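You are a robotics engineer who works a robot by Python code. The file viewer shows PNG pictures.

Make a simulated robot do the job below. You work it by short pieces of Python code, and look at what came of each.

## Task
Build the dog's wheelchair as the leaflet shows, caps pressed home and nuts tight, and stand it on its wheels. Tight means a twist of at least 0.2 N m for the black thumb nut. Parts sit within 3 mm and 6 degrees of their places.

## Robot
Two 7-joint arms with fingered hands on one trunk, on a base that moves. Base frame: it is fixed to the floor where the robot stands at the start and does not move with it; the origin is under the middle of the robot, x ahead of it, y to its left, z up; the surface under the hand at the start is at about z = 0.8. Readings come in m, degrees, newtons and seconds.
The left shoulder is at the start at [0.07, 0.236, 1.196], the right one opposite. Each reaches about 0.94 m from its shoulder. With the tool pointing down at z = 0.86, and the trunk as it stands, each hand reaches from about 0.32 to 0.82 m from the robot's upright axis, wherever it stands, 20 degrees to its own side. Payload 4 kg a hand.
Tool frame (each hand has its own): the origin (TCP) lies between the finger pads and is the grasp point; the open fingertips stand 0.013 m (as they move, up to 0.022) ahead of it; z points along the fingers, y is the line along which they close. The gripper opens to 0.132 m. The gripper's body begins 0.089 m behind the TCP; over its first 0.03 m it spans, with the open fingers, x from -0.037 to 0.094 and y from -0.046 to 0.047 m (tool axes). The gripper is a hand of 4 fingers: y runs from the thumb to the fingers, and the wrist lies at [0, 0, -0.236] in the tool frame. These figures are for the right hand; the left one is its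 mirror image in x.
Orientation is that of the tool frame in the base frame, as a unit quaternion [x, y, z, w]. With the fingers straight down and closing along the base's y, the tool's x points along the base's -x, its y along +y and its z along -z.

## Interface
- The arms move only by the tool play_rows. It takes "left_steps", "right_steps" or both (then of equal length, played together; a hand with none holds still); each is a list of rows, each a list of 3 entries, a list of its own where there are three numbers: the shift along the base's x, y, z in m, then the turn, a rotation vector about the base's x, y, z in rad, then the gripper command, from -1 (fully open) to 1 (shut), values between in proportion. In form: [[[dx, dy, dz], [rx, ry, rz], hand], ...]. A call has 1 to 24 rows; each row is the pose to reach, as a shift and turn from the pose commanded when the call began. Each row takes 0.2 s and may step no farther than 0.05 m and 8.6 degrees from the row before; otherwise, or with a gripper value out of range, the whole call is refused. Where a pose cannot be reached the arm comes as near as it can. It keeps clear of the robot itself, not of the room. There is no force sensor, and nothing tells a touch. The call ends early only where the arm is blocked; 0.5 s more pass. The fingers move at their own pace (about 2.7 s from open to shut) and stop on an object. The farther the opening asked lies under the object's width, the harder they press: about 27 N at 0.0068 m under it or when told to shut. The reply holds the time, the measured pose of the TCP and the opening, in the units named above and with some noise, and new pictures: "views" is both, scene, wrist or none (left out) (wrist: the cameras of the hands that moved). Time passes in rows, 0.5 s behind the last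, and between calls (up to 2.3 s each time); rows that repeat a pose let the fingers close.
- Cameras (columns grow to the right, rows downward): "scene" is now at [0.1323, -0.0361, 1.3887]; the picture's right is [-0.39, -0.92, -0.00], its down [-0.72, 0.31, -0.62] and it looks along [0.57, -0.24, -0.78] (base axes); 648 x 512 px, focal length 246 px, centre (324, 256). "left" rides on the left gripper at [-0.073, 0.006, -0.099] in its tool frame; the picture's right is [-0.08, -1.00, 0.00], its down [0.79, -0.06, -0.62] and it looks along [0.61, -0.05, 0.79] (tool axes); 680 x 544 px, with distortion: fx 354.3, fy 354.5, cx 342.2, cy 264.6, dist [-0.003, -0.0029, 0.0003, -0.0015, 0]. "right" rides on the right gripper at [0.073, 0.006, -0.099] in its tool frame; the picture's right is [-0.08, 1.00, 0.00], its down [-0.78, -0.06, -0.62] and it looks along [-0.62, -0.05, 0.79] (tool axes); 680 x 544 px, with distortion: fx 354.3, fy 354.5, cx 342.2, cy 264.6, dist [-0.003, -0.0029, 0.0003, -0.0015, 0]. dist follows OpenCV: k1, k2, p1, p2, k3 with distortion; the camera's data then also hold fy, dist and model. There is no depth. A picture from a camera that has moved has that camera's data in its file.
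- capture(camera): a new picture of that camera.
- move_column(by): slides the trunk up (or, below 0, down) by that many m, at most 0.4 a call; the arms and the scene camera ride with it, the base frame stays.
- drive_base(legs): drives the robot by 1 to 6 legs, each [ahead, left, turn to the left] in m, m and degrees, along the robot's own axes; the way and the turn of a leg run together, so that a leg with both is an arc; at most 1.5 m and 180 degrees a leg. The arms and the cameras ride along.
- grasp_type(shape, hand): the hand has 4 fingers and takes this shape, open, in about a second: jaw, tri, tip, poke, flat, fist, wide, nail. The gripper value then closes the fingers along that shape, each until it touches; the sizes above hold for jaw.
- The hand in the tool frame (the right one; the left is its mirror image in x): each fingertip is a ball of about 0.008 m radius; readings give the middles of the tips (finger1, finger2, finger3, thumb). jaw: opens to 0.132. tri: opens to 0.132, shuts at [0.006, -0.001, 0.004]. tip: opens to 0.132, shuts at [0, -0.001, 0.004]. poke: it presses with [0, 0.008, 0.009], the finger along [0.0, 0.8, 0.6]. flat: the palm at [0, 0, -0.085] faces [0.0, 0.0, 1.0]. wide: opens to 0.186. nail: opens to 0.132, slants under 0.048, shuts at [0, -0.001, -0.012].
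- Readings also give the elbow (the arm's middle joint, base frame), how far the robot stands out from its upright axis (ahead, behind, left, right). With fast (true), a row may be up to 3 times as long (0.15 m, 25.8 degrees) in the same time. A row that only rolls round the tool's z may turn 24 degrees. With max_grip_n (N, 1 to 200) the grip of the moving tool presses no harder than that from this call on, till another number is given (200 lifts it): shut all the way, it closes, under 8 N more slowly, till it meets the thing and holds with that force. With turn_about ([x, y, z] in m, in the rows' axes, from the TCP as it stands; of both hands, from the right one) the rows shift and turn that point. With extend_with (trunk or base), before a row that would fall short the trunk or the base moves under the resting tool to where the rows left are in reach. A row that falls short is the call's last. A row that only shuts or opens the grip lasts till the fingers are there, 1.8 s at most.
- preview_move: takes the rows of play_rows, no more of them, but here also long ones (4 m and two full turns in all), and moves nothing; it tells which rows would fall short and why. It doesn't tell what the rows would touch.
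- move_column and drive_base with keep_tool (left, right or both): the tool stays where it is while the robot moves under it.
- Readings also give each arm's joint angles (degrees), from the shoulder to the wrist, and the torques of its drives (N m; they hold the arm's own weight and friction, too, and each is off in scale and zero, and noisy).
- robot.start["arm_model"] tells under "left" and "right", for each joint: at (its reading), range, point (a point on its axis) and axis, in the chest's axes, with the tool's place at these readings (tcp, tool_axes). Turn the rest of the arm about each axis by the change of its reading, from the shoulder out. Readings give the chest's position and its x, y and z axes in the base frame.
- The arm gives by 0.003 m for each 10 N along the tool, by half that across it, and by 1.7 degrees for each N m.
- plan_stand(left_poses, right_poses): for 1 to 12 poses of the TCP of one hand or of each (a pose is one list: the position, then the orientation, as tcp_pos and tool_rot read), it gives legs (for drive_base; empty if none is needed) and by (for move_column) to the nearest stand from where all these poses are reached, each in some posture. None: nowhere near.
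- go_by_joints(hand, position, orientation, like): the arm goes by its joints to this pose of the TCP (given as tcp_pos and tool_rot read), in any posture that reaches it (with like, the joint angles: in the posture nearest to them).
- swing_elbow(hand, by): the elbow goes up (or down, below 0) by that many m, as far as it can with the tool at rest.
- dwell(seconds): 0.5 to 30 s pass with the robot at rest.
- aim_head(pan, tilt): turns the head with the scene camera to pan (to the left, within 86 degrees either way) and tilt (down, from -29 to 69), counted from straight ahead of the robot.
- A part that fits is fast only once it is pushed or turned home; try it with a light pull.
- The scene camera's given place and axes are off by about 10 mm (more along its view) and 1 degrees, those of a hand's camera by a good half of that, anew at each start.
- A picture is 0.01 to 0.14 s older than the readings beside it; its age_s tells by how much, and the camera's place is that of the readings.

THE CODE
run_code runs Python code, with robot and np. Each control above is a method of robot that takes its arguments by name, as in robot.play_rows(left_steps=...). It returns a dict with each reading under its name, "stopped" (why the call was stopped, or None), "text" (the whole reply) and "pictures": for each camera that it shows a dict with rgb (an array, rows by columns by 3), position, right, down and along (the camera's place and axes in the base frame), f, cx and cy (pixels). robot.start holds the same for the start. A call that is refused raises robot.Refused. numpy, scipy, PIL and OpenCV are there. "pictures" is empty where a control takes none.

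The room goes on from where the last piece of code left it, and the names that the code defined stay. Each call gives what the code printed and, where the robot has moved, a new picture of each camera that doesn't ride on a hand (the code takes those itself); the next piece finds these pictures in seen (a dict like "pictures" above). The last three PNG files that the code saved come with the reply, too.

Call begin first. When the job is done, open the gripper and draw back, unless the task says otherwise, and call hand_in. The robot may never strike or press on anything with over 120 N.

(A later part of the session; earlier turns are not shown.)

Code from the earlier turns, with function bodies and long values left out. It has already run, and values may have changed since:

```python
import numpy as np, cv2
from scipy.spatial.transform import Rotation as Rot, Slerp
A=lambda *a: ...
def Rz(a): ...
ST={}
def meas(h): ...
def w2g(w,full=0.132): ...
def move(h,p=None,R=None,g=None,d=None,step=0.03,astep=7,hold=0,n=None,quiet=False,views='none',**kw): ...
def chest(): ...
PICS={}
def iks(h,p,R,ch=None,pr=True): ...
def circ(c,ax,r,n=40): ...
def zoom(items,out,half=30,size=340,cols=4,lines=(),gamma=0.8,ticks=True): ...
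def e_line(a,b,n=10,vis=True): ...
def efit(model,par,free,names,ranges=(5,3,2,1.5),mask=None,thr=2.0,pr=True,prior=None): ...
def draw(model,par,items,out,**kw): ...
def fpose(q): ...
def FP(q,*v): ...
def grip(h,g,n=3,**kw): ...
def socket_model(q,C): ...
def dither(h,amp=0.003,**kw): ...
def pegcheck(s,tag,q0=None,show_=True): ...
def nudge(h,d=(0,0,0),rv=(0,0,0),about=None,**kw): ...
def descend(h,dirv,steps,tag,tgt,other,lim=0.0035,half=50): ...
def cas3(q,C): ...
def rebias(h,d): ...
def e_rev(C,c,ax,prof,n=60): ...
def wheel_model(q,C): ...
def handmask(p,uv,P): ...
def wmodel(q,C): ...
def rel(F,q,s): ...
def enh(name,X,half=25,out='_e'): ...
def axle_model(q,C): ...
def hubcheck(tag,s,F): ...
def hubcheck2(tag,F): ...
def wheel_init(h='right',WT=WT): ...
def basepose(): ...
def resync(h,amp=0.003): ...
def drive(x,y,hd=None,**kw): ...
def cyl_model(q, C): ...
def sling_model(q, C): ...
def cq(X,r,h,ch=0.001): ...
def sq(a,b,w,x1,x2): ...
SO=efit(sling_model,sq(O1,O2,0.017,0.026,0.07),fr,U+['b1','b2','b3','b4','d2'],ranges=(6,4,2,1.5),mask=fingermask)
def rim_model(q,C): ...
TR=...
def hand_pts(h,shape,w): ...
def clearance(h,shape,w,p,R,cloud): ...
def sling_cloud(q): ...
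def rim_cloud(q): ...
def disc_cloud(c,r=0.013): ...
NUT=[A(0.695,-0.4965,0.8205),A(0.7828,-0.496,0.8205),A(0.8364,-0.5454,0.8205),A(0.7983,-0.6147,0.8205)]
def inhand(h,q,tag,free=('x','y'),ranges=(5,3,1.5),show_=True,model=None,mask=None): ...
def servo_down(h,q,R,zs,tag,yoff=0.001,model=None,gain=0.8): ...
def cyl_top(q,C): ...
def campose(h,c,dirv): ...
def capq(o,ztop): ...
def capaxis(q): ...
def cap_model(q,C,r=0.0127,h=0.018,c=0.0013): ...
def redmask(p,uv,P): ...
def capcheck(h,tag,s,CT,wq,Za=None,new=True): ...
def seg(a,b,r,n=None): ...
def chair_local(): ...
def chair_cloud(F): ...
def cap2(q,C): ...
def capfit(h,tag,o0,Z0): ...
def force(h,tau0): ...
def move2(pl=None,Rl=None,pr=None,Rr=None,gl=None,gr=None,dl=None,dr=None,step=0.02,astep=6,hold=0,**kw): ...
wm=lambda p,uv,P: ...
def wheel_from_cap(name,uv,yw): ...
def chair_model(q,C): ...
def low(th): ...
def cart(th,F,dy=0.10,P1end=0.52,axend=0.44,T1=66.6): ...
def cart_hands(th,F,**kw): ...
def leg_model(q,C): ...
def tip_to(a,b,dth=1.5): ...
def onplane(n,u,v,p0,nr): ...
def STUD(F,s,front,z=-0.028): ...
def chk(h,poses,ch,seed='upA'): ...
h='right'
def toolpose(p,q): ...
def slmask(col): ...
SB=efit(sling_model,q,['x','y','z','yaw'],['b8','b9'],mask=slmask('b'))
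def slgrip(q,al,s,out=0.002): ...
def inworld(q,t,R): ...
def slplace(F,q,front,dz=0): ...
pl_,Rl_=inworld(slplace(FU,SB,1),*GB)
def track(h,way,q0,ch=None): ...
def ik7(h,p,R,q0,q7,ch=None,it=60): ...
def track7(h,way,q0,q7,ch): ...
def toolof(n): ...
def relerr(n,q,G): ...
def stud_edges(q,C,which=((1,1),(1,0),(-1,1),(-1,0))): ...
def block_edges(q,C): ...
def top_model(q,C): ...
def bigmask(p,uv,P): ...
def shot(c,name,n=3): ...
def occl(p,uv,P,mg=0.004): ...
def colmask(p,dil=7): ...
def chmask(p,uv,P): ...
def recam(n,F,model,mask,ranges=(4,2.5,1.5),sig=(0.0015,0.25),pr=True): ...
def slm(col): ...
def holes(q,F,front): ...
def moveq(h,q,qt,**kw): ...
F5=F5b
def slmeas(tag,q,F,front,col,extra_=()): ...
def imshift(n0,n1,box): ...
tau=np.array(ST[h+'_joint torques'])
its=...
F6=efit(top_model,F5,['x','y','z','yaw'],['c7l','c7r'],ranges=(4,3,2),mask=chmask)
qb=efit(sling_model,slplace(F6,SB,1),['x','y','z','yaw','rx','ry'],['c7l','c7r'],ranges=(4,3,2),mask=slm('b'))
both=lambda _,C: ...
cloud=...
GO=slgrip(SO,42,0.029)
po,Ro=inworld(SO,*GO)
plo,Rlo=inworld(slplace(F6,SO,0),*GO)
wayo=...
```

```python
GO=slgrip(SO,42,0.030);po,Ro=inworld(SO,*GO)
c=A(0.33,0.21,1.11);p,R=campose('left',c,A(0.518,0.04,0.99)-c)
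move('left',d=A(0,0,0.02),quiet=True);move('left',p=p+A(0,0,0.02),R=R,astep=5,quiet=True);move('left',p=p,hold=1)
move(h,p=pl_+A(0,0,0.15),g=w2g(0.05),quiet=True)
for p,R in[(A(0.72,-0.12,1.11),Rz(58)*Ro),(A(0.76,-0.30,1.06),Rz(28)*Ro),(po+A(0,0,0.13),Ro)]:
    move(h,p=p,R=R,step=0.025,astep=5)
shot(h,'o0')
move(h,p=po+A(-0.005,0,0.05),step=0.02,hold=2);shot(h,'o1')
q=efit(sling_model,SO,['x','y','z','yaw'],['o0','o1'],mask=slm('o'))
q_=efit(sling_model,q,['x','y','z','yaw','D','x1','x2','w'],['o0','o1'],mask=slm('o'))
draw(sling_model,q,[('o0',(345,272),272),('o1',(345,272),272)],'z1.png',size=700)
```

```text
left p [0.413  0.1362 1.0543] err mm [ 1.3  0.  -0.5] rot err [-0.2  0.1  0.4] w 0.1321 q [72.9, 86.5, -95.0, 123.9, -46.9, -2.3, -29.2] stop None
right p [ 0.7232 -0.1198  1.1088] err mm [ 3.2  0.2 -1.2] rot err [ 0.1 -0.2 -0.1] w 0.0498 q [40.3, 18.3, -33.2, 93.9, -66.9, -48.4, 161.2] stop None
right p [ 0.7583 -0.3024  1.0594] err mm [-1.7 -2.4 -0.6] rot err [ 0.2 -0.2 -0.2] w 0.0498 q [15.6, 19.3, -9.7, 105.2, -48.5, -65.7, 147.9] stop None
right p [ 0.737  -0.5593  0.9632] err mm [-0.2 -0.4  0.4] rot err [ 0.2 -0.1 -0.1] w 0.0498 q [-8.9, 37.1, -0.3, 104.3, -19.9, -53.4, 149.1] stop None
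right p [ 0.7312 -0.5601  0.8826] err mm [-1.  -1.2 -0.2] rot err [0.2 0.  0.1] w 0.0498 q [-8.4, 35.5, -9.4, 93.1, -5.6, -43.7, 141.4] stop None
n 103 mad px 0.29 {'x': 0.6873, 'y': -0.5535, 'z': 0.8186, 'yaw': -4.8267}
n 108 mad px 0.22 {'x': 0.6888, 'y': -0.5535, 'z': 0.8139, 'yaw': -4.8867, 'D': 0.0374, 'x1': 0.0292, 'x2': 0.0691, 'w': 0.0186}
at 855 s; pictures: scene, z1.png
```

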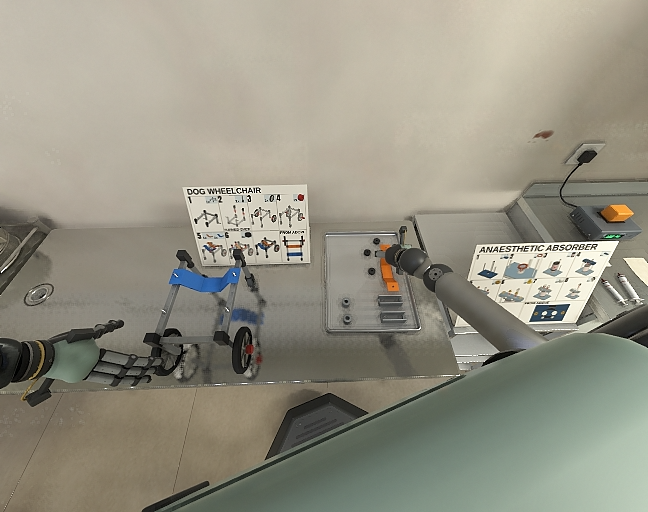

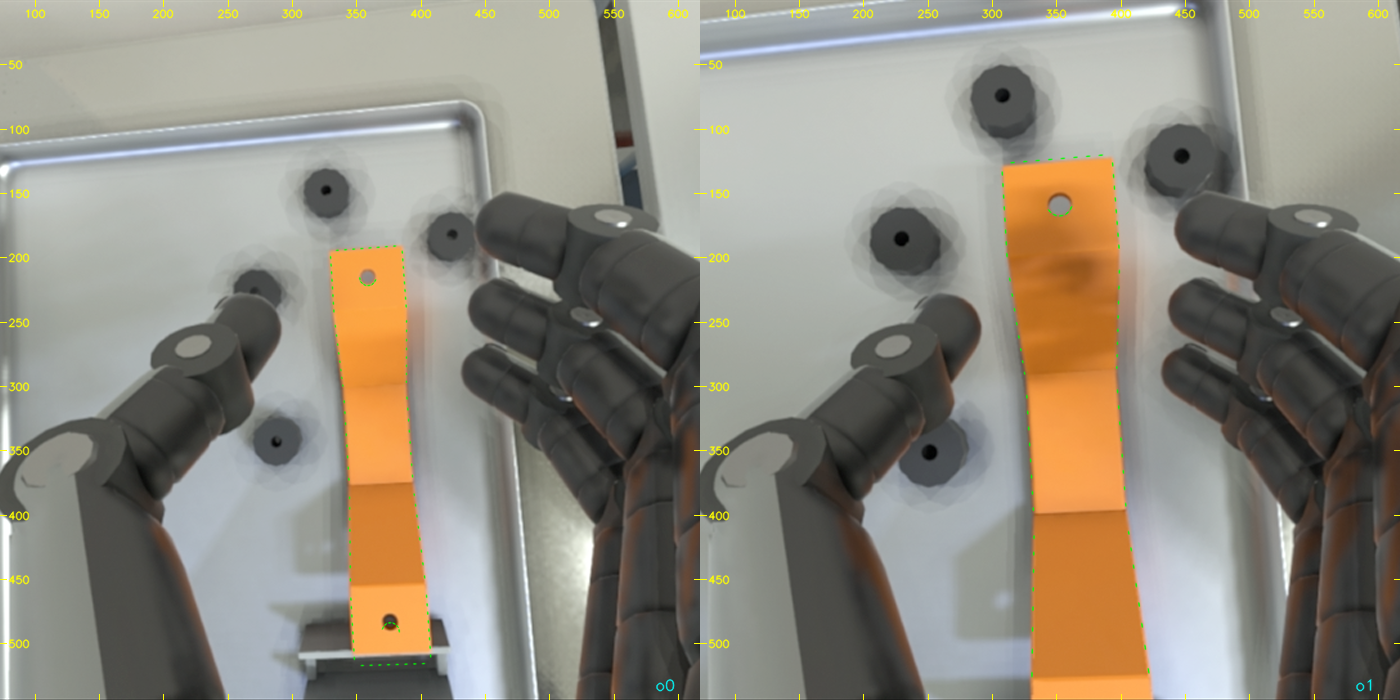

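```python
def sling2(q,C):
    es=sling_model(q,C);o,M=fpose(q);P=lambda *v:o+M@A(*v);w=q['w']*0.7;cl=M.T@(C-o)
    for s in(1,-1):
        n=A(-s*q['D'],0,q['x2']-q['x1']);vis=(cl-A(s*q['x1'],0,0))@n>0.02*np.linalg.norm(n)
        for x,z in((q['x1'],0),(q['x2'],q['D'])):
            a,b,v=e_line(P(s*x,-w,z),P(s*x,w,z),6);es.append((a,b,v&vis))
    return es
def slm2(col):
    def m(p,uv,P):
        k=colmask(p,9);u=np.clip(uv[:,0].round().astype(int),0,679);v=np.clip(uv[:,1].round().astype(int),0,543)
        return (k[v,u]>0)&occl(p,uv,P,0.002)
    return m
q=dict(SO,z=0.8095,w=0.019,x1=0.029,x2=0.067,D=0.039)
q=efit(sling2,q,['x','y','yaw','D','x1','x2','w'],['o0','o1'],ranges=(5,3,2,1.5),mask=slm2('o'))
q_=efit(sling2,q,['x','y','z','yaw','D','x1','x2','w'],['o0','o1'],ranges=(2,1.5),mask=slm2('o'))
qq=efit(sling2,dict(SB,x=0.7395,y=-0.385,z=0.8095,yaw=-0.2),['x','y','yaw','D','x1','x2','w'],['b10','b11','b12'],ranges=(5,3,2,1.5),mask=lambda p,uv,P:slmask('b')(p,uv,P))
draw(sling2,q,[('o0',(365,350),180),('o1',(365,330),220)],'z1.png',size=750)
```

```text
n 215 mad px 0.33 {'x': 0.6892, 'y': -0.5536, 'yaw': -4.8875, 'D': 0.0409, 'x1': 0.0285, 'x2': 0.0681, 'w': 0.0188}
n 218 mad px 0.32 {'x': 0.6892, 'y': -0.5536, 'z': 0.8101, 'yaw': -4.8938, 'D': 0.0404, 'x1': 0.0284, 'x2': 0.0682, 'w': 0.0188}
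n 233 mad px 0.39 {'x': 0.7395, 'y': -0.3845, 'yaw': -0.3368, 'D': 0.054, 'x1': 0.0287, 'x2': 0.0684, 'w': 0.0248}
at 855 s; pictures: z1.png
```

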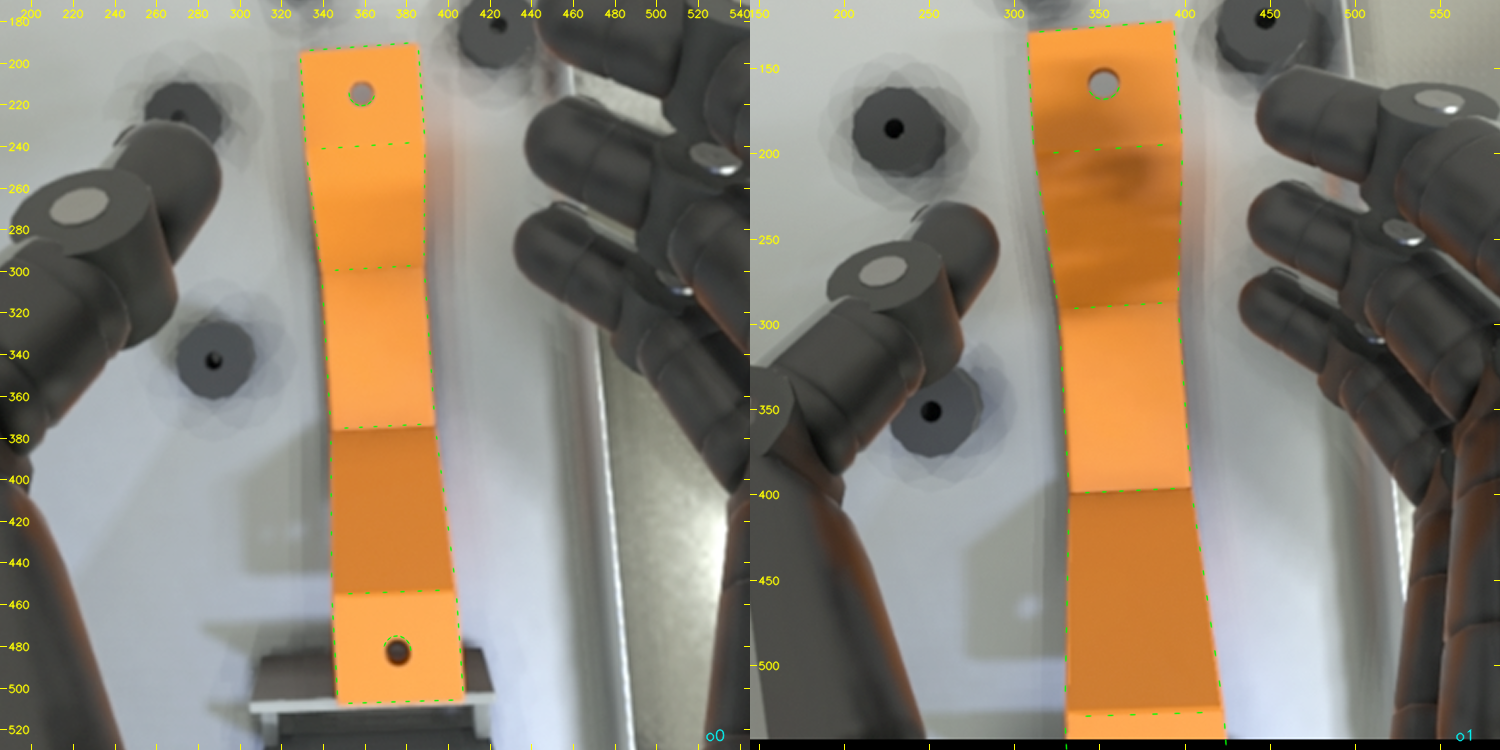

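```python
SO=dict(q,z=0.8097,D=0.0407,w=0.0188);GO=slgrip(SO,43,0.030);po,Ro=inworld(SO,*GO)
print(po,clearance('right','jaw',0.052,po,Ro,cloud)[0])
move(h,p=po+A(0,0,0.012),R=Ro,g=w2g(0.052),step=0.01,hold=2);shot(h,'o2')
q2=efit(sling2,SO,['x','y','z','yaw'],['o2'],ranges=(5,3,2),mask=slm2('o'));e=relerr('o2',q2,GO);print(e)
tau=np.array(ST[h+'_joint torques'])
nudge(h,d=e[0]+A(0,0,0.0005),rv=(0,0,e[1][2]),step=0.004,hold=2);shot(h,'o3')
q2=efit(sling2,q2,['x','y','z','yaw'],['o3'],ranges=(5,3,2),mask=slm2('o'));e=relerr('o3',q2,GO);print(e,np.round(force(h,tau),1))
if np.linalg.norm(e[0])>0.0012:
    nudge(h,d=e[0],hold=2);shot(h,'o3')
    q2=efit(sling2,q2,['x','y','z','yaw'],['o3'],ranges=(5,3,2),mask=slm2('o'));e=relerr('o3',q2,GO);print(e,np.round(force(h,tau),1))
if np.linalg.norm(e[0])<0.0016:
    grip(h,1,n=3,max_grip_n=12);shot(h,'o4',2)
    move(h,d=A(0,0,0.010),step=0.003,hold=2);print(ST[h+'_fingertips']);shot(h,'o5',2)
    q=dict(q2)
    for n in('o4','o5'):
        q=efit(sling2,q,['x','y','z','yaw','rx','ry'],[n],ranges=(8,5,3,2),mask=slm2('o'));print(relerr(n,q,GO));q['z']+=0.009
    q['z']-=0.009
    draw(sling2,q,[('o4',(345,272),272),('o5',(345,272),272)],'z1.png',size=700)
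```

```text
[ 0.7366 -0.5586  0.8332] 0.012665954354897596
right p [ 0.7374 -0.5578  0.8459] err mm [0.8 0.8 0.7] rot err [0.1 0.  0.1] w 0.0516 q [-5.5, 33.7, -13.6, 85.4, -0.6, -38.2, 138.7] stop None
n 87 mad px 0.27 {'x': 0.6901, 'y': -0.5541, 'z': 0.8108, 'yaw': -4.8724}
(array([ 0.0009, -0.0014, -0.0124]), array([-0.0132, -0.0982, -0.1009]))
right p [ 0.7374 -0.5584  0.8327] err mm [-0.   1.6 -0.7] rot err [-0.1 -0.2  0. ] w 0.0515 q [-4.8, 32.8, -14.6, 82.7, 1.0, -36.4, 137.6] stop None
n 85 mad px 0.29 {'x': 0.6908, 'y': -0.5538, 'z': 0.8095, 'yaw': -4.7195}
(array([ 0.0004, -0.0005, -0.0001]), array([0.0953, 0.1595, 0.2198])) [ 3.   0.6 -4. ]
grip right 0.0335 [[0.0229, 0.0239, 0.0054], [0.0001, 0.0244, 0.005], [-0.0233, 0.0253, 0.0055], [-0.0006, -0.0262, 0.0035]] [0.7372, -0.5583, 0.8325]
right p [ 0.7353 -0.56    0.8418] err mm [-2.1  0.  -1.6] rot err [-0.  -0.2  0.1] w 0.0341 q [-5.5, 33.3, -13.5, 84.6, 0.1, -37.6, 138.0] stop None
[[0.0229, 0.0239, 0.0054], [0.0001, 0.0244, 0.005], [-0.0233, 0.0253, 0.0055], [0.0006, -0.0267, 0.0035]]
n 76 mad px 0.2 {'x': 0.6909, 'y': -0.5545, 'z': 0.8097, 'yaw': -4.0168, 'rx': -0.0584, 'ry': 0.4701}
(array([ 0.0008, -0.0007, -0.0002]), array([0.1087, 0.5884, 0.8909]))
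n 78 mad px 0.2 {'x': 0.6909, 'y': -0.5566, 'z': 0.8195, 'yaw': -3.9466, 'rx': 0.2471, 'ry': -0.1337}
(array([ 0.0007, -0.0005, -0.0003]), array([0.3072, 0.0949, 1.1722]))
at 860 s; pictures: scene, z1.png
```

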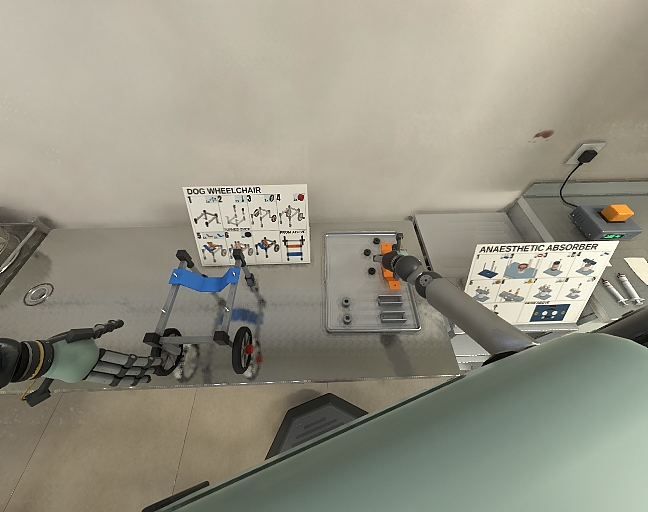

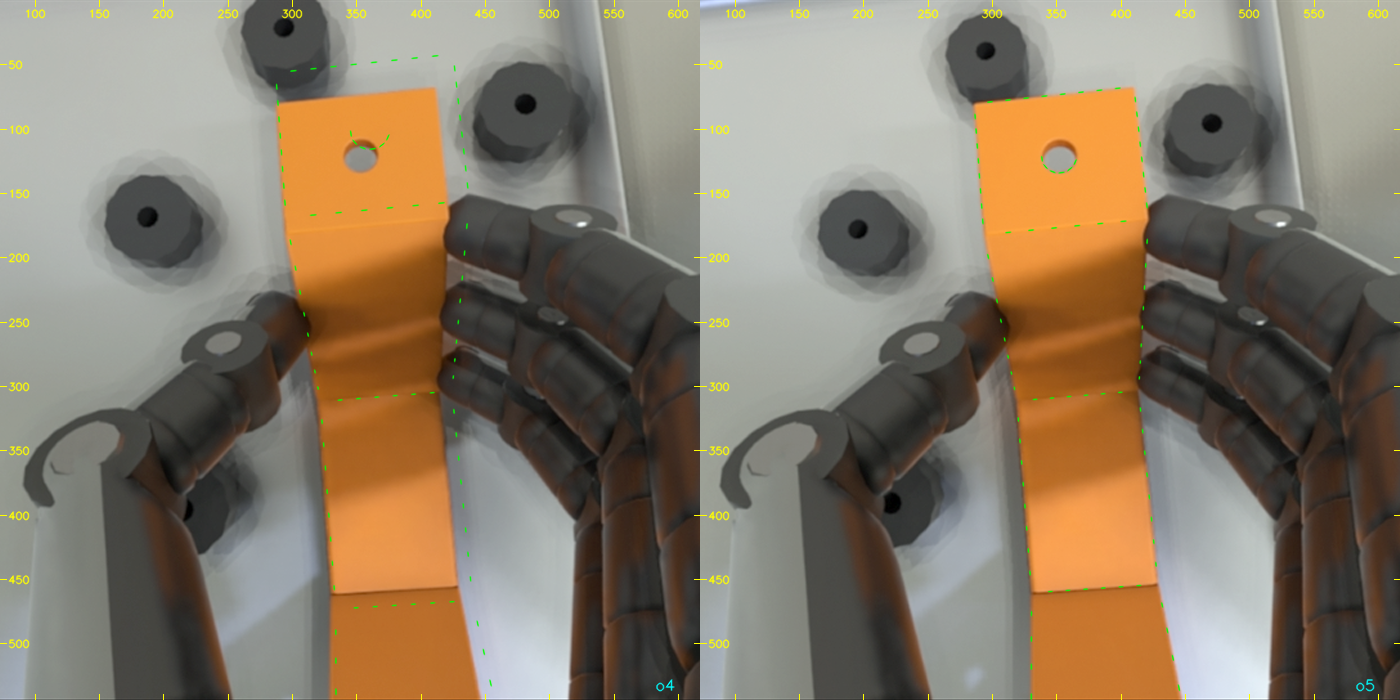

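```python
def gripof(n,q):
    pt,Rt=toolof(n);o,M=fpose(q);return M.T@(pt-o),Rot.from_matrix(M.T)*Rt
GO2=gripof('o5',q)
plo,Rlo=inworld(slplace(F6,SO,0),*GO2)
move(h,d=A(0,0,0.11),step=0.015,quiet=True)
for p,R in[(A(0.76,-0.30,1.06),Rz(28)*Ro),(A(0.72,-0.12,1.11),Rz(58)*Ro),(plo+A(0.04,-0.02,0.14),Rlo)]:
    move(h,p=p,R=R,step=0.02,astep=4)
move(h,p=plo+A(0,0,0.10),step=0.015,quiet=True)
move(h,p=plo+A(0,0,0.045),step=0.012,quiet=True)
move(h,p=plo+A(0,0,0.027),step=0.005,hold=2)
def slmeas(tag,q,F,front,col,extra_=()):
    shot('left',tag+'l',3);shot('right',tag+'r',3)
    for n in(tag+'l',tag+'r'): recam(n,F,top_model,chmask)
    q=efit(sling2,q,['x','y','z','yaw','rx','ry'],[tag+'l',tag+'r',*extra_],ranges=(7,4,2.5,1.5),mask=slm2(col));e=holes(q,F,front)
    both=lambda _,C:sling2(q,C)+top_model(F,C)
    draw(both,None,[(tag+'r',(340,220),220),(tag+'l',FP(q,0,0,0.02),170)],'z1.png',size=760)
    ls=[circ(STUD(F,s,front),(0,0,1),0.0025,16) for s in(1,-1)]
    zoom([(tag+'r',STUD(F,1,front),40),(tag+'l',STUD(F,1,front),45),(tag+'l',STUD(F,-1,front),45)],'z2.png',size=500,lines=ls)
    return q,e
qo,e=slmeas('d0',slplace(F6,SO,0,0.027),F6,0,'o')
```

```text
right p [ 0.7597 -0.2988  1.0584] err mm [-0.3  1.2 -1.6] rot err [-0.2  0.1 -0.1] w 0.0341 q [15.3, 20.1, -11.1, 105.4, -45.4, -65.1, 146.5] stop None
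right p [ 0.721  -0.1175  1.1086] err mm [ 1.   2.5 -1.4] rot err [ 0.1  0.1 -0.2] w 0.034 q [30.6, 4.2, -13.9, 93.3, -70.8, -61.7, 144.7] stop None
right p [0.5619 0.0777 1.1024] err mm [ 0.  -1.7 -2. ] rot err [ 0.3  0.1 -0.3] w 0.034 q [35.5, -10.6, -29.7, 79.9, -70.4, -54.5, 131.5] stop None
right p [0.5215 0.0999 0.9895] err mm [-0.4  0.5 -1.9] rot err [ 0.1 -0.2 -0.2] w 0.0341 q [27.8, -7.1, -43.5, 74.3, -44.0, -46.2, 113.7] stop None
n 127 mad px 0.34 {'x': -0.0024, 'y': -0.0004, 'z': 0.0002, 'a': -0.1439, 'b': -0.2189, 'c': 0.3704}
n 43 mad px 0.45 {'x': -0.0001, 'y': 0.0007, 'z': 0.002, 'a': -0.2182, 'b': -0.018, 'c': -0.16}
n 120 mad px 0.47 {'x': 0.517, 'y': 0.0539, 'z': 0.965, 'yaw': 85.3006, 'rx': -1.6612, 'ry': -0.885}
hole bottom minus stud top, mm: left [-1.1  0.7  5.7] right [-3.4  0.9  3.1]
at 877 s; pictures: scene, z1.png, z2.png
```

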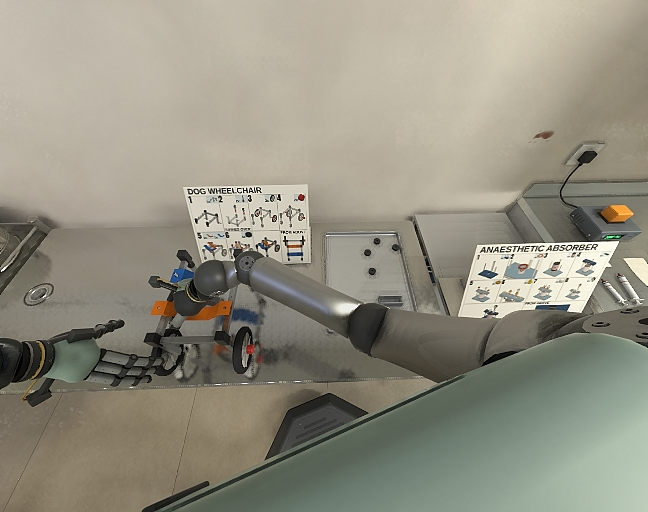

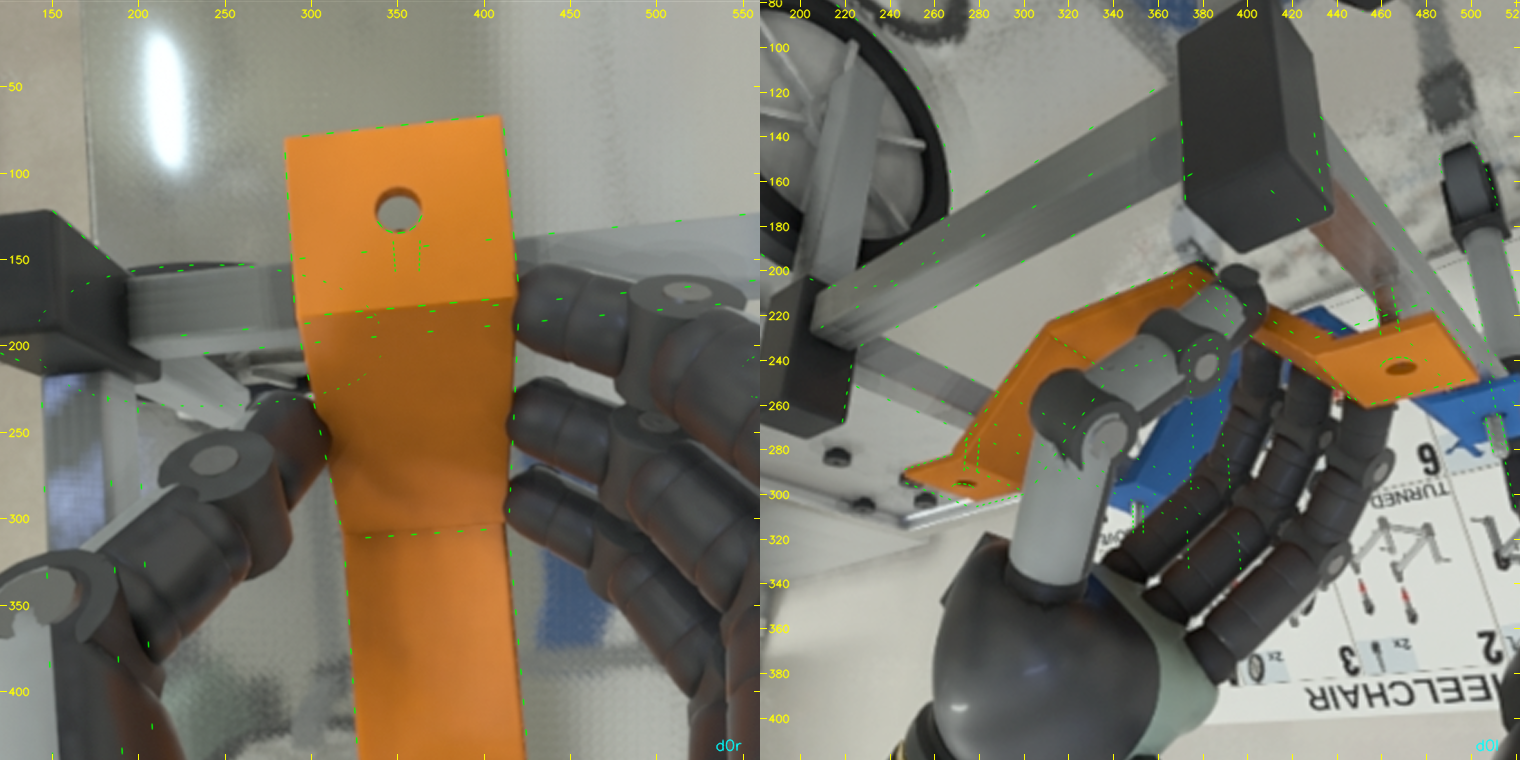

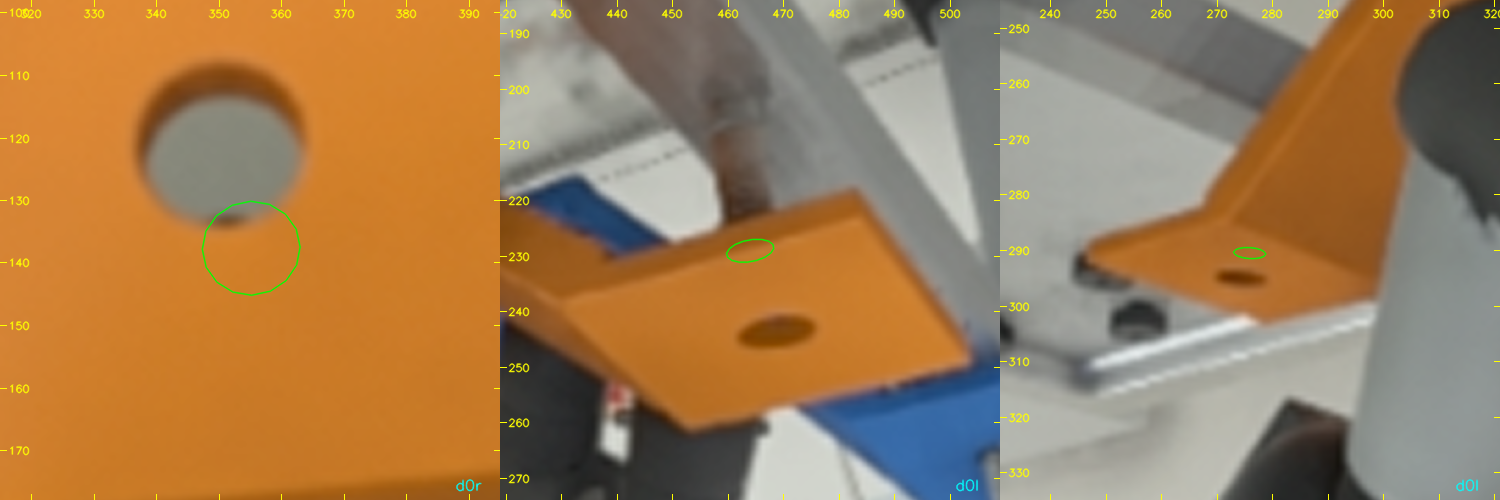

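```python
qc=dict(qo,x=qo['x']+0.0009,y=qo['y']+0.0008)
qt=slplace(F6,SO,0,0.0235);qt['ry']=0.2
moveq(h,qc,qt,step=0.002,hold=2)
qo,e=slmeas('d1',qt,F6,0,'o')
```

```text
right p [0.5218 0.0976 0.9893] err mm [-0.4 -0.2 -0.4] rot err [ 0.2  0.  -0.2] w 0.0341 q [28.6, -8.0, -41.4, 72.4, -47.9, -46.4, 115.1] stop None
n 128 mad px 0.36 {'x': -0.0023, 'y': -0.0003, 'z': 0.0002, 'a': -0.1508, 'b': -0.2158, 'c': 0.3438}
n 43 mad px 0.43 {'x': 0.0005, 'y': 0.0008, 'z': 0.0031, 'a': -0.1376, 'b': -0.0398, 'c': -0.0823}
n 128 mad px 0.54 {'x': 0.5167, 'y': 0.052, 'z': 0.9645, 'yaw': 86.1774, 'rx': 1.7333, 'ry': -1.1302}
hole bottom minus stud top, mm: left [-0.5 -1.4  5.5] right [-0.2 -1.4  2.2]
at 878 s; pictures: scene, z1.png, z2.png
```

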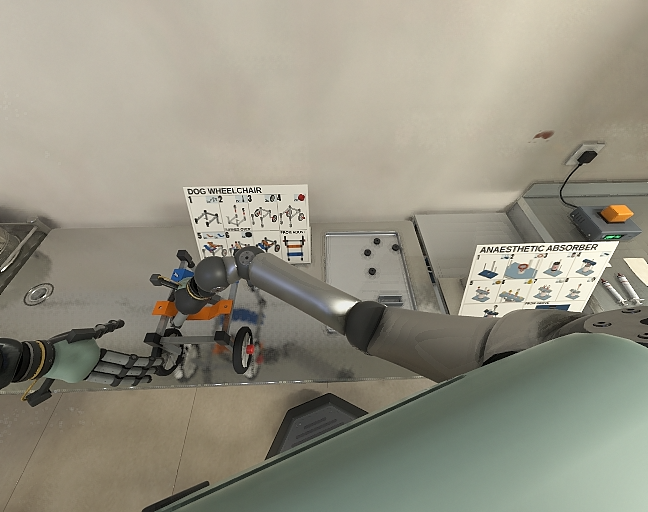

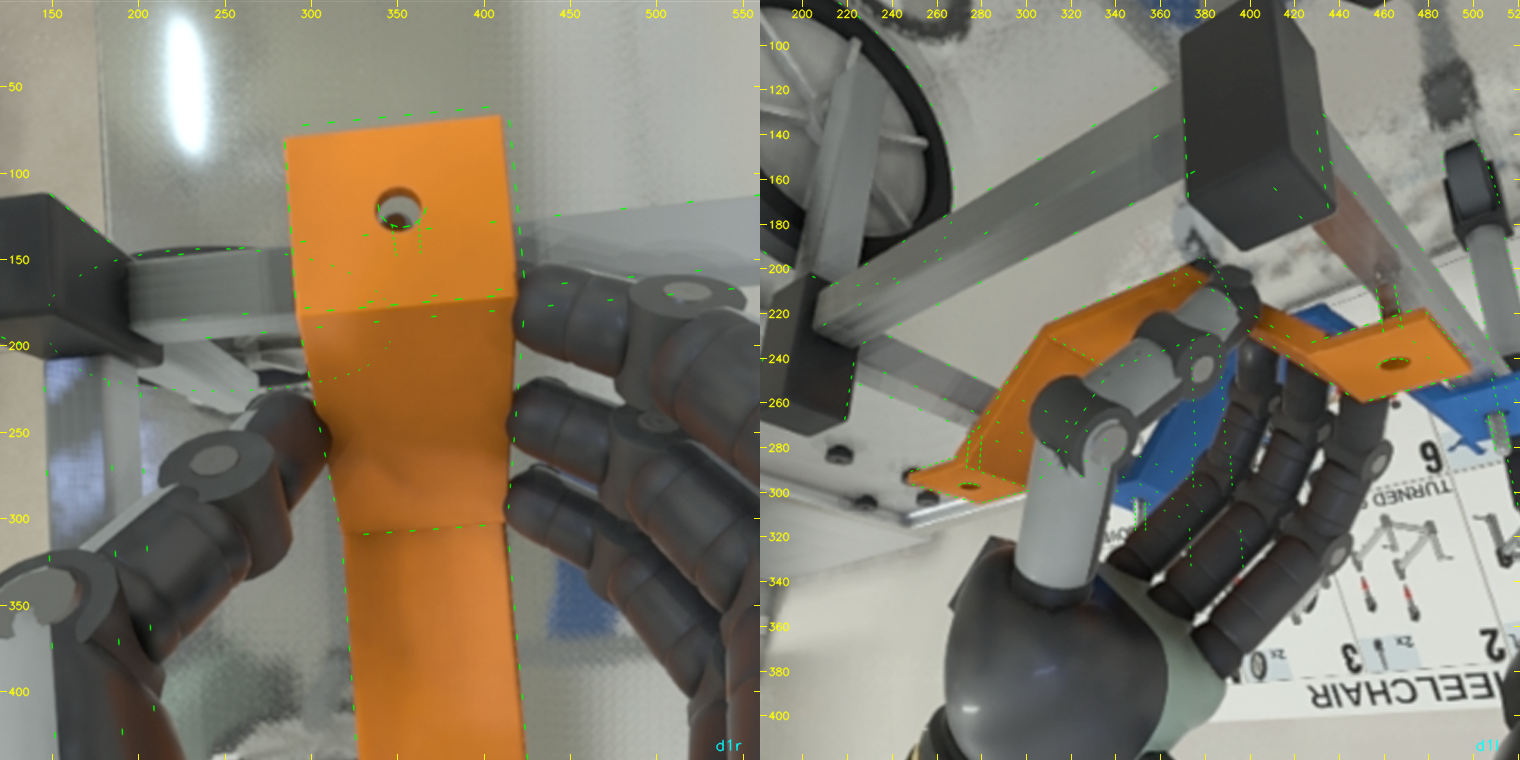

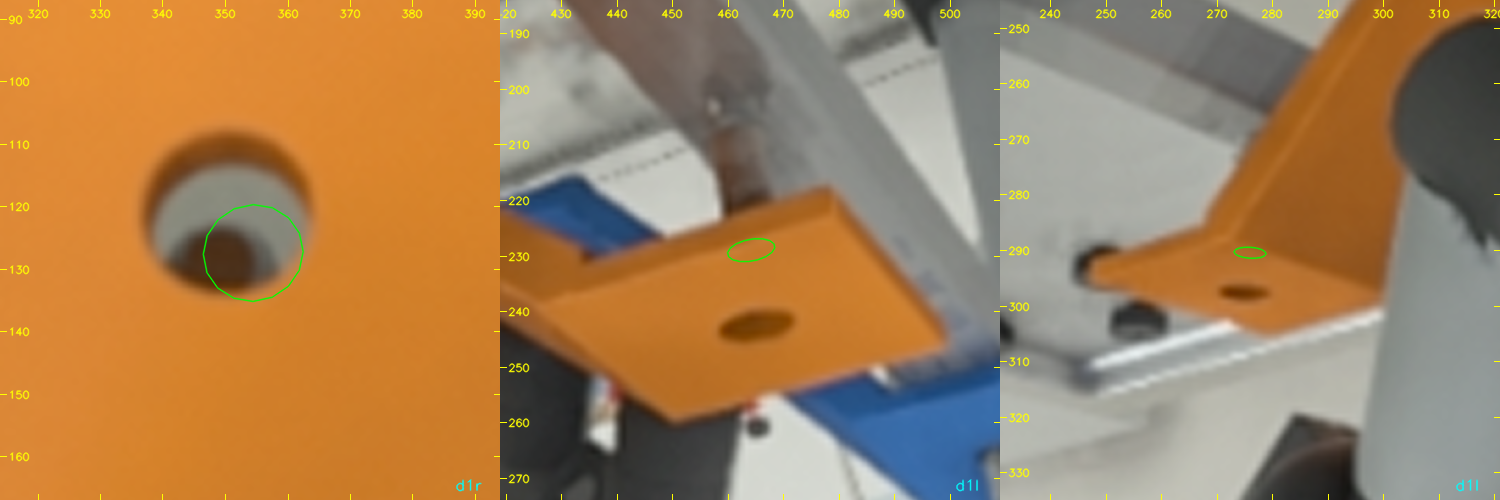

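```python
def imshift2(n0,n1,box):
    a=np.asarray(PICS[n0]['rgb'],float);b=np.asarray(PICS[n1]['rgb'],float)
    f=lambda x:np.clip((x[...,0]-x[...,2])/(x.sum(2)+1)*4,0,1)[box[1]:box[3],box[0]:box[2]].astype(np.float32)
    (dx,dy),_=cv2.phaseCorrelate(f(a),f(b),cv2.createHanningWindow((box[2]-box[0],box[3]-box[1]),cv2.CV_32F));return round(dx,1),round(dy,1)
its=[];tau=np.array(ST[h+'_joint torques'])
for i,d in enumerate([A(-0.0002,0.0004,-0.003),A(0,0,-0.003),A(0,0,-0.003)]):
    move(h,d=d,step=0.0015,hold=1,quiet=True);shot('left','d2l%d'%i,2);shot('right','d2r%d'%i,2)
    s=imshift2('d1r','d2r%d'%i,(255,50,325,120));print(i,meas(h)[0],np.round(force(h,tau),1),s,ST[h+'_gripper_width'])
    its+=[('d2r%d'%i,(352,120),40),('d2l%d'%i,STUD(F6,1,0),40),('d2l%d'%i,STUD(F6,-1,0),40)]
    if np.hypot(*s)>3: break
zoom(its,'z1.png',size=400,cols=3)
```

```text
0 [0.5222 0.0972 0.9871] [-0.  -1.6  0.9] (0.1, -0.1) 0.0341
1 [0.523  0.0984 0.9836] [ 0.1 -2.1  1.3] (0.1, -0.2) 0.0341
2 [0.5235 0.0987 0.9806] [ 0.9 -0.2  0.2] (-0.1, -0.0) 0.0341
at 880 s; pictures: scene, z1.png
```

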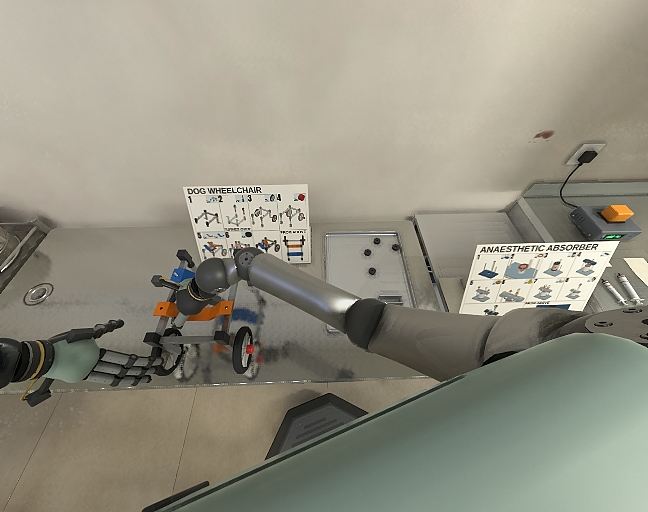

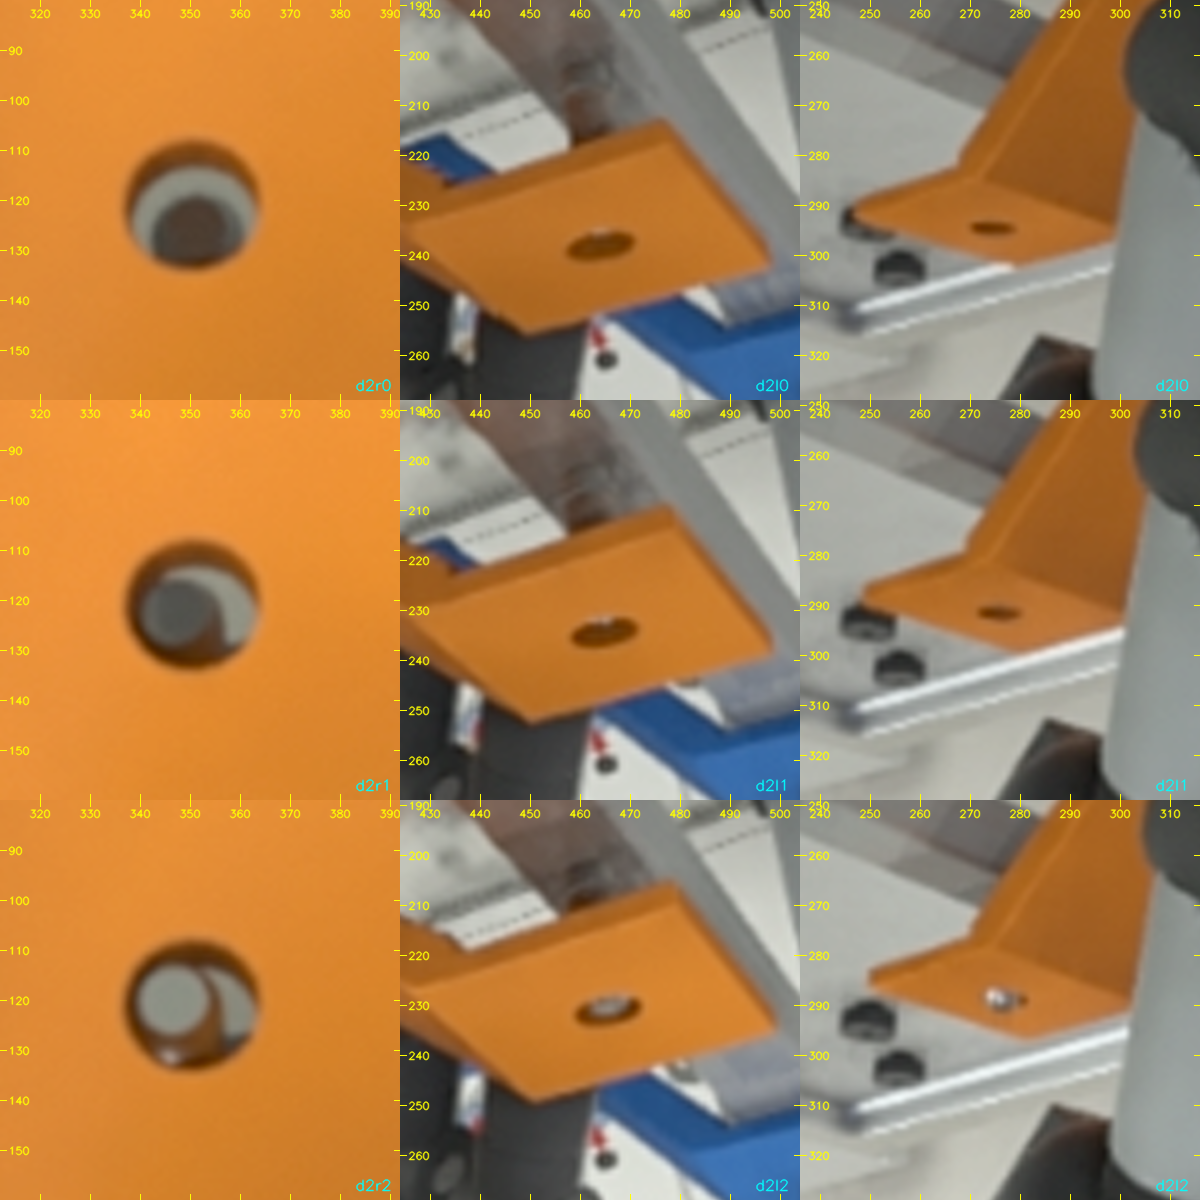

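```python
its=[]
for i,d in enumerate([A(-0.001,0,-0.004),A(0,0,-0.004),A(0,0,-0.004),A(0,0,-0.0025)]):
    move(h,d=d,step=0.002,hold=1,quiet=True);shot('left','d3l%d'%i,2);shot('right','d3r%d'%i,2)
    s=imshift2('d1r','d3r%d'%i,(255,50,325,120));print(i,meas(h)[0],np.round(force(h,tau),1),s,ST[h+'_gripper_width'])
    its+=[('d3r%d'%i,(352,120),100),('d3l%d'%i,STUD(F6,1,0,-0.015),50),('d3l%d'%i,STUD(F6,-1,0,-0.015),50)]
    if np.hypot(*s)>3 or np.linalg.norm(force(h,tau))>7: break
zoom(its[-6:],'z1.png',size=480,cols=3)
```

```text
0 [0.5206 0.0982 0.9756] [ 0.9  0.5 -0. ] (1.5, -0.0) 0.0341
1 [0.52   0.0973 0.9718] [ 0.2 -0.6  0.9] (1.5, 0.1) 0.0341
2 [0.5199 0.0985 0.9673] [ 0.1 -1.3  1.5] (1.5, 0.2) 0.0341
3 [0.5205 0.0968 0.9651] [-0.7 -2.1 -1.6] (0.5, -0.5) 0.0339
at 884 s; pictures: scene, z1.png
```

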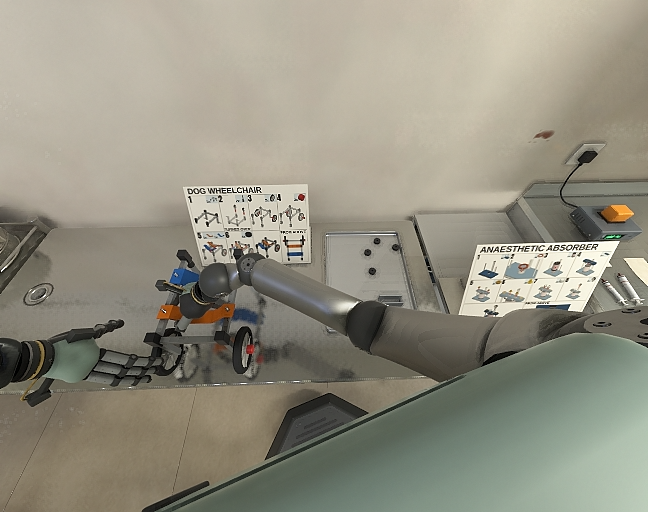

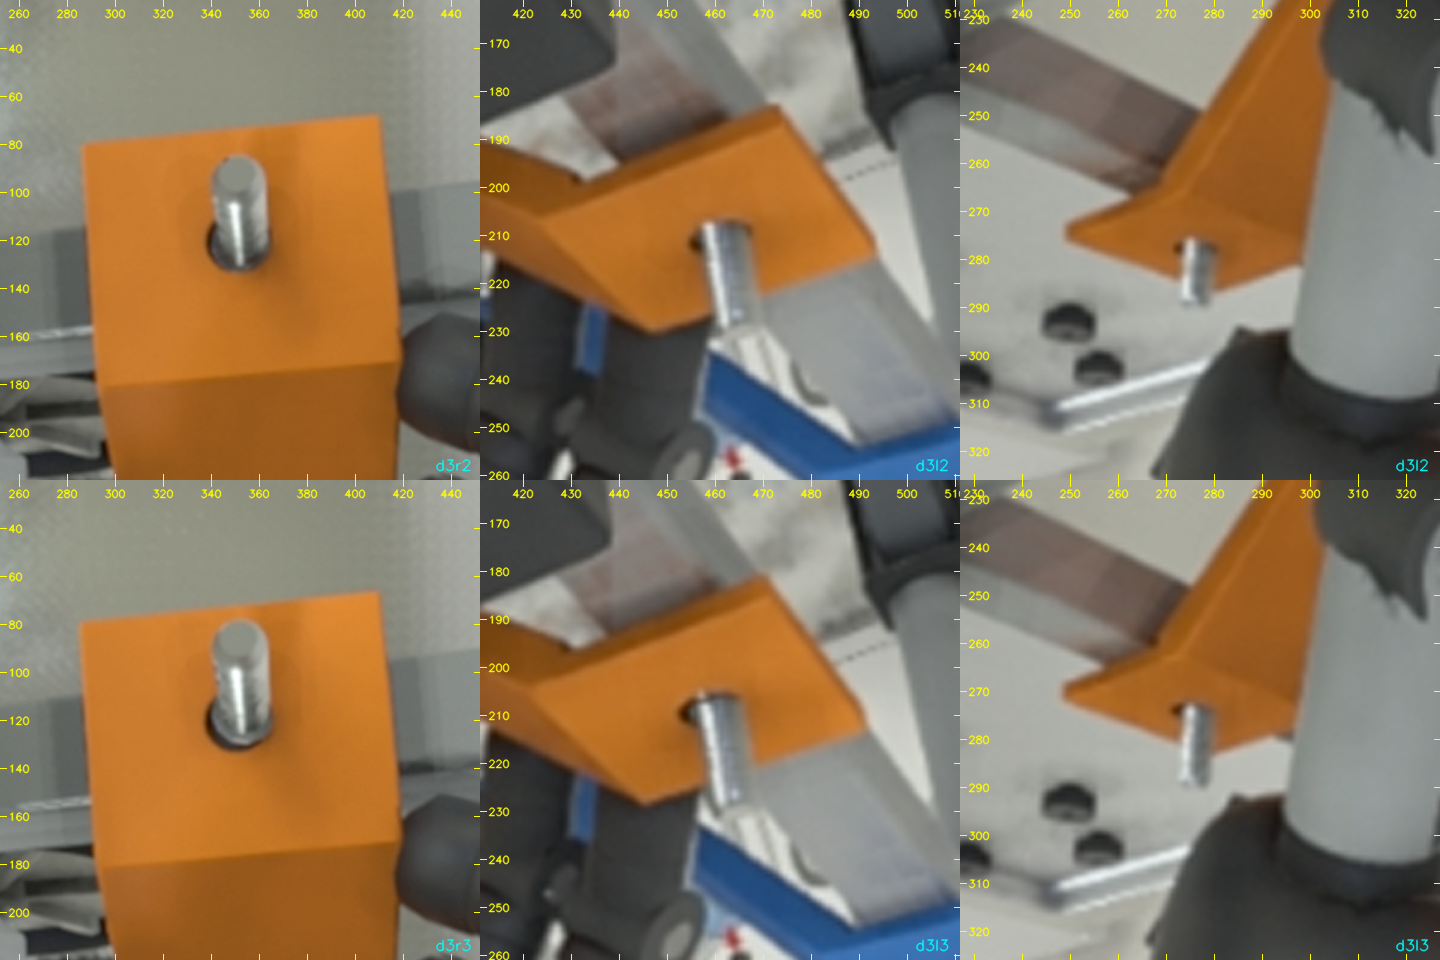

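```python
move(h,d=A(0,0.0005,0.0005),quiet=True)
grip(h,w2g(0.05),n=5)
move(h,d=A(0,-0.006,0.03),step=0.006,quiet=True)
move(h,d=A(0.03,-0.02,0.09),step=0.02,hold=1)
shot('left','d4l');shot('right','d4r')
F7=efit(top_model,F6,['x','y','z','yaw'],['d4l','d4r'],ranges=(4,3,2),mask=chmask)
for n in('d4l','d4r'): recam(n,F7,top_model,chmask)
qo=efit(sling2,slplace(F7,SO,0),['x','y','z','yaw','rx','ry'],['d4l','d4r'],ranges=(4,3,2),mask=slm2('o'));holes(qo,F7,0)
qb=efit(sling_model,slplace(F7,SB,1),['x','y','z','yaw','rx','ry'],['d4l','d4r'],ranges=(4,3,2),mask=slm('b'));holes(qb,F7,1)
both=lambda _,C:sling_model(qb,C)+sling2(qo,C)+top_model(F7,C)
draw(both,None,[('d4r',(340,272),272),('d4l',FP(qo,0,0,0.02),170)],'z1.png',size=760)
```

```text
grip right 0.049 [[0.0229, 0.033, 0.0058], [-0.0002, 0.0332, 0.0057], [-0.0233, 0.0339, 0.0051], [0.0005, -0.0351, 0.0039]] [0.5213, 0.098, 0.9649]
right p [0.5516 0.0706 1.0841] err mm [ 0.6 -2.1 -2.6] rot err [ 0.  -0.1 -0.4] w 0.049 q [34.4, -9.4, -31.0, 79.8, -70.7, -53.1, 132.1] stop None
n 236 mad px 0.68 {'x': 0.4428, 'y': 0.0577, 'z': 0.9706, 'yaw': -3.5816}
n 149 mad px 0.38 {'x': -0.0004, 'y': 0.0004, 'z': -0.0009, 'a': -0.128, 'b': -0.188, 'c': -0.0323}
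n 68 mad px 0.6 {'x': 0.0012, 'y': -0.0009, 'z': -0.0001, 'a': 0.1784, 'b': 0.3672, 'c': -0.0051}
n 240 mad px 0.49 {'x': 0.5168, 'y': 0.0523, 'z': 0.9421, 'yaw': 86.1148, 'rx': -0.7575, 'ry': -0.2705}
hole bottom minus stud top, mm: left [ -0.9  -0.9 -19.3] right [ -1.8  -0.9 -20.1]
n 117 mad px 0.52 {'x': 0.6269, 'y': 0.0469, 'z': 0.929, 'yaw': 86.187, 'rx': -0.1892, 'ry': -0.3617}
hole bottom minus stud top, mm: left [ -0.4   0.4 -18.5] right [ -1.1   0.4 -19.5]
at 889 s; pictures: scene, z1.png
```

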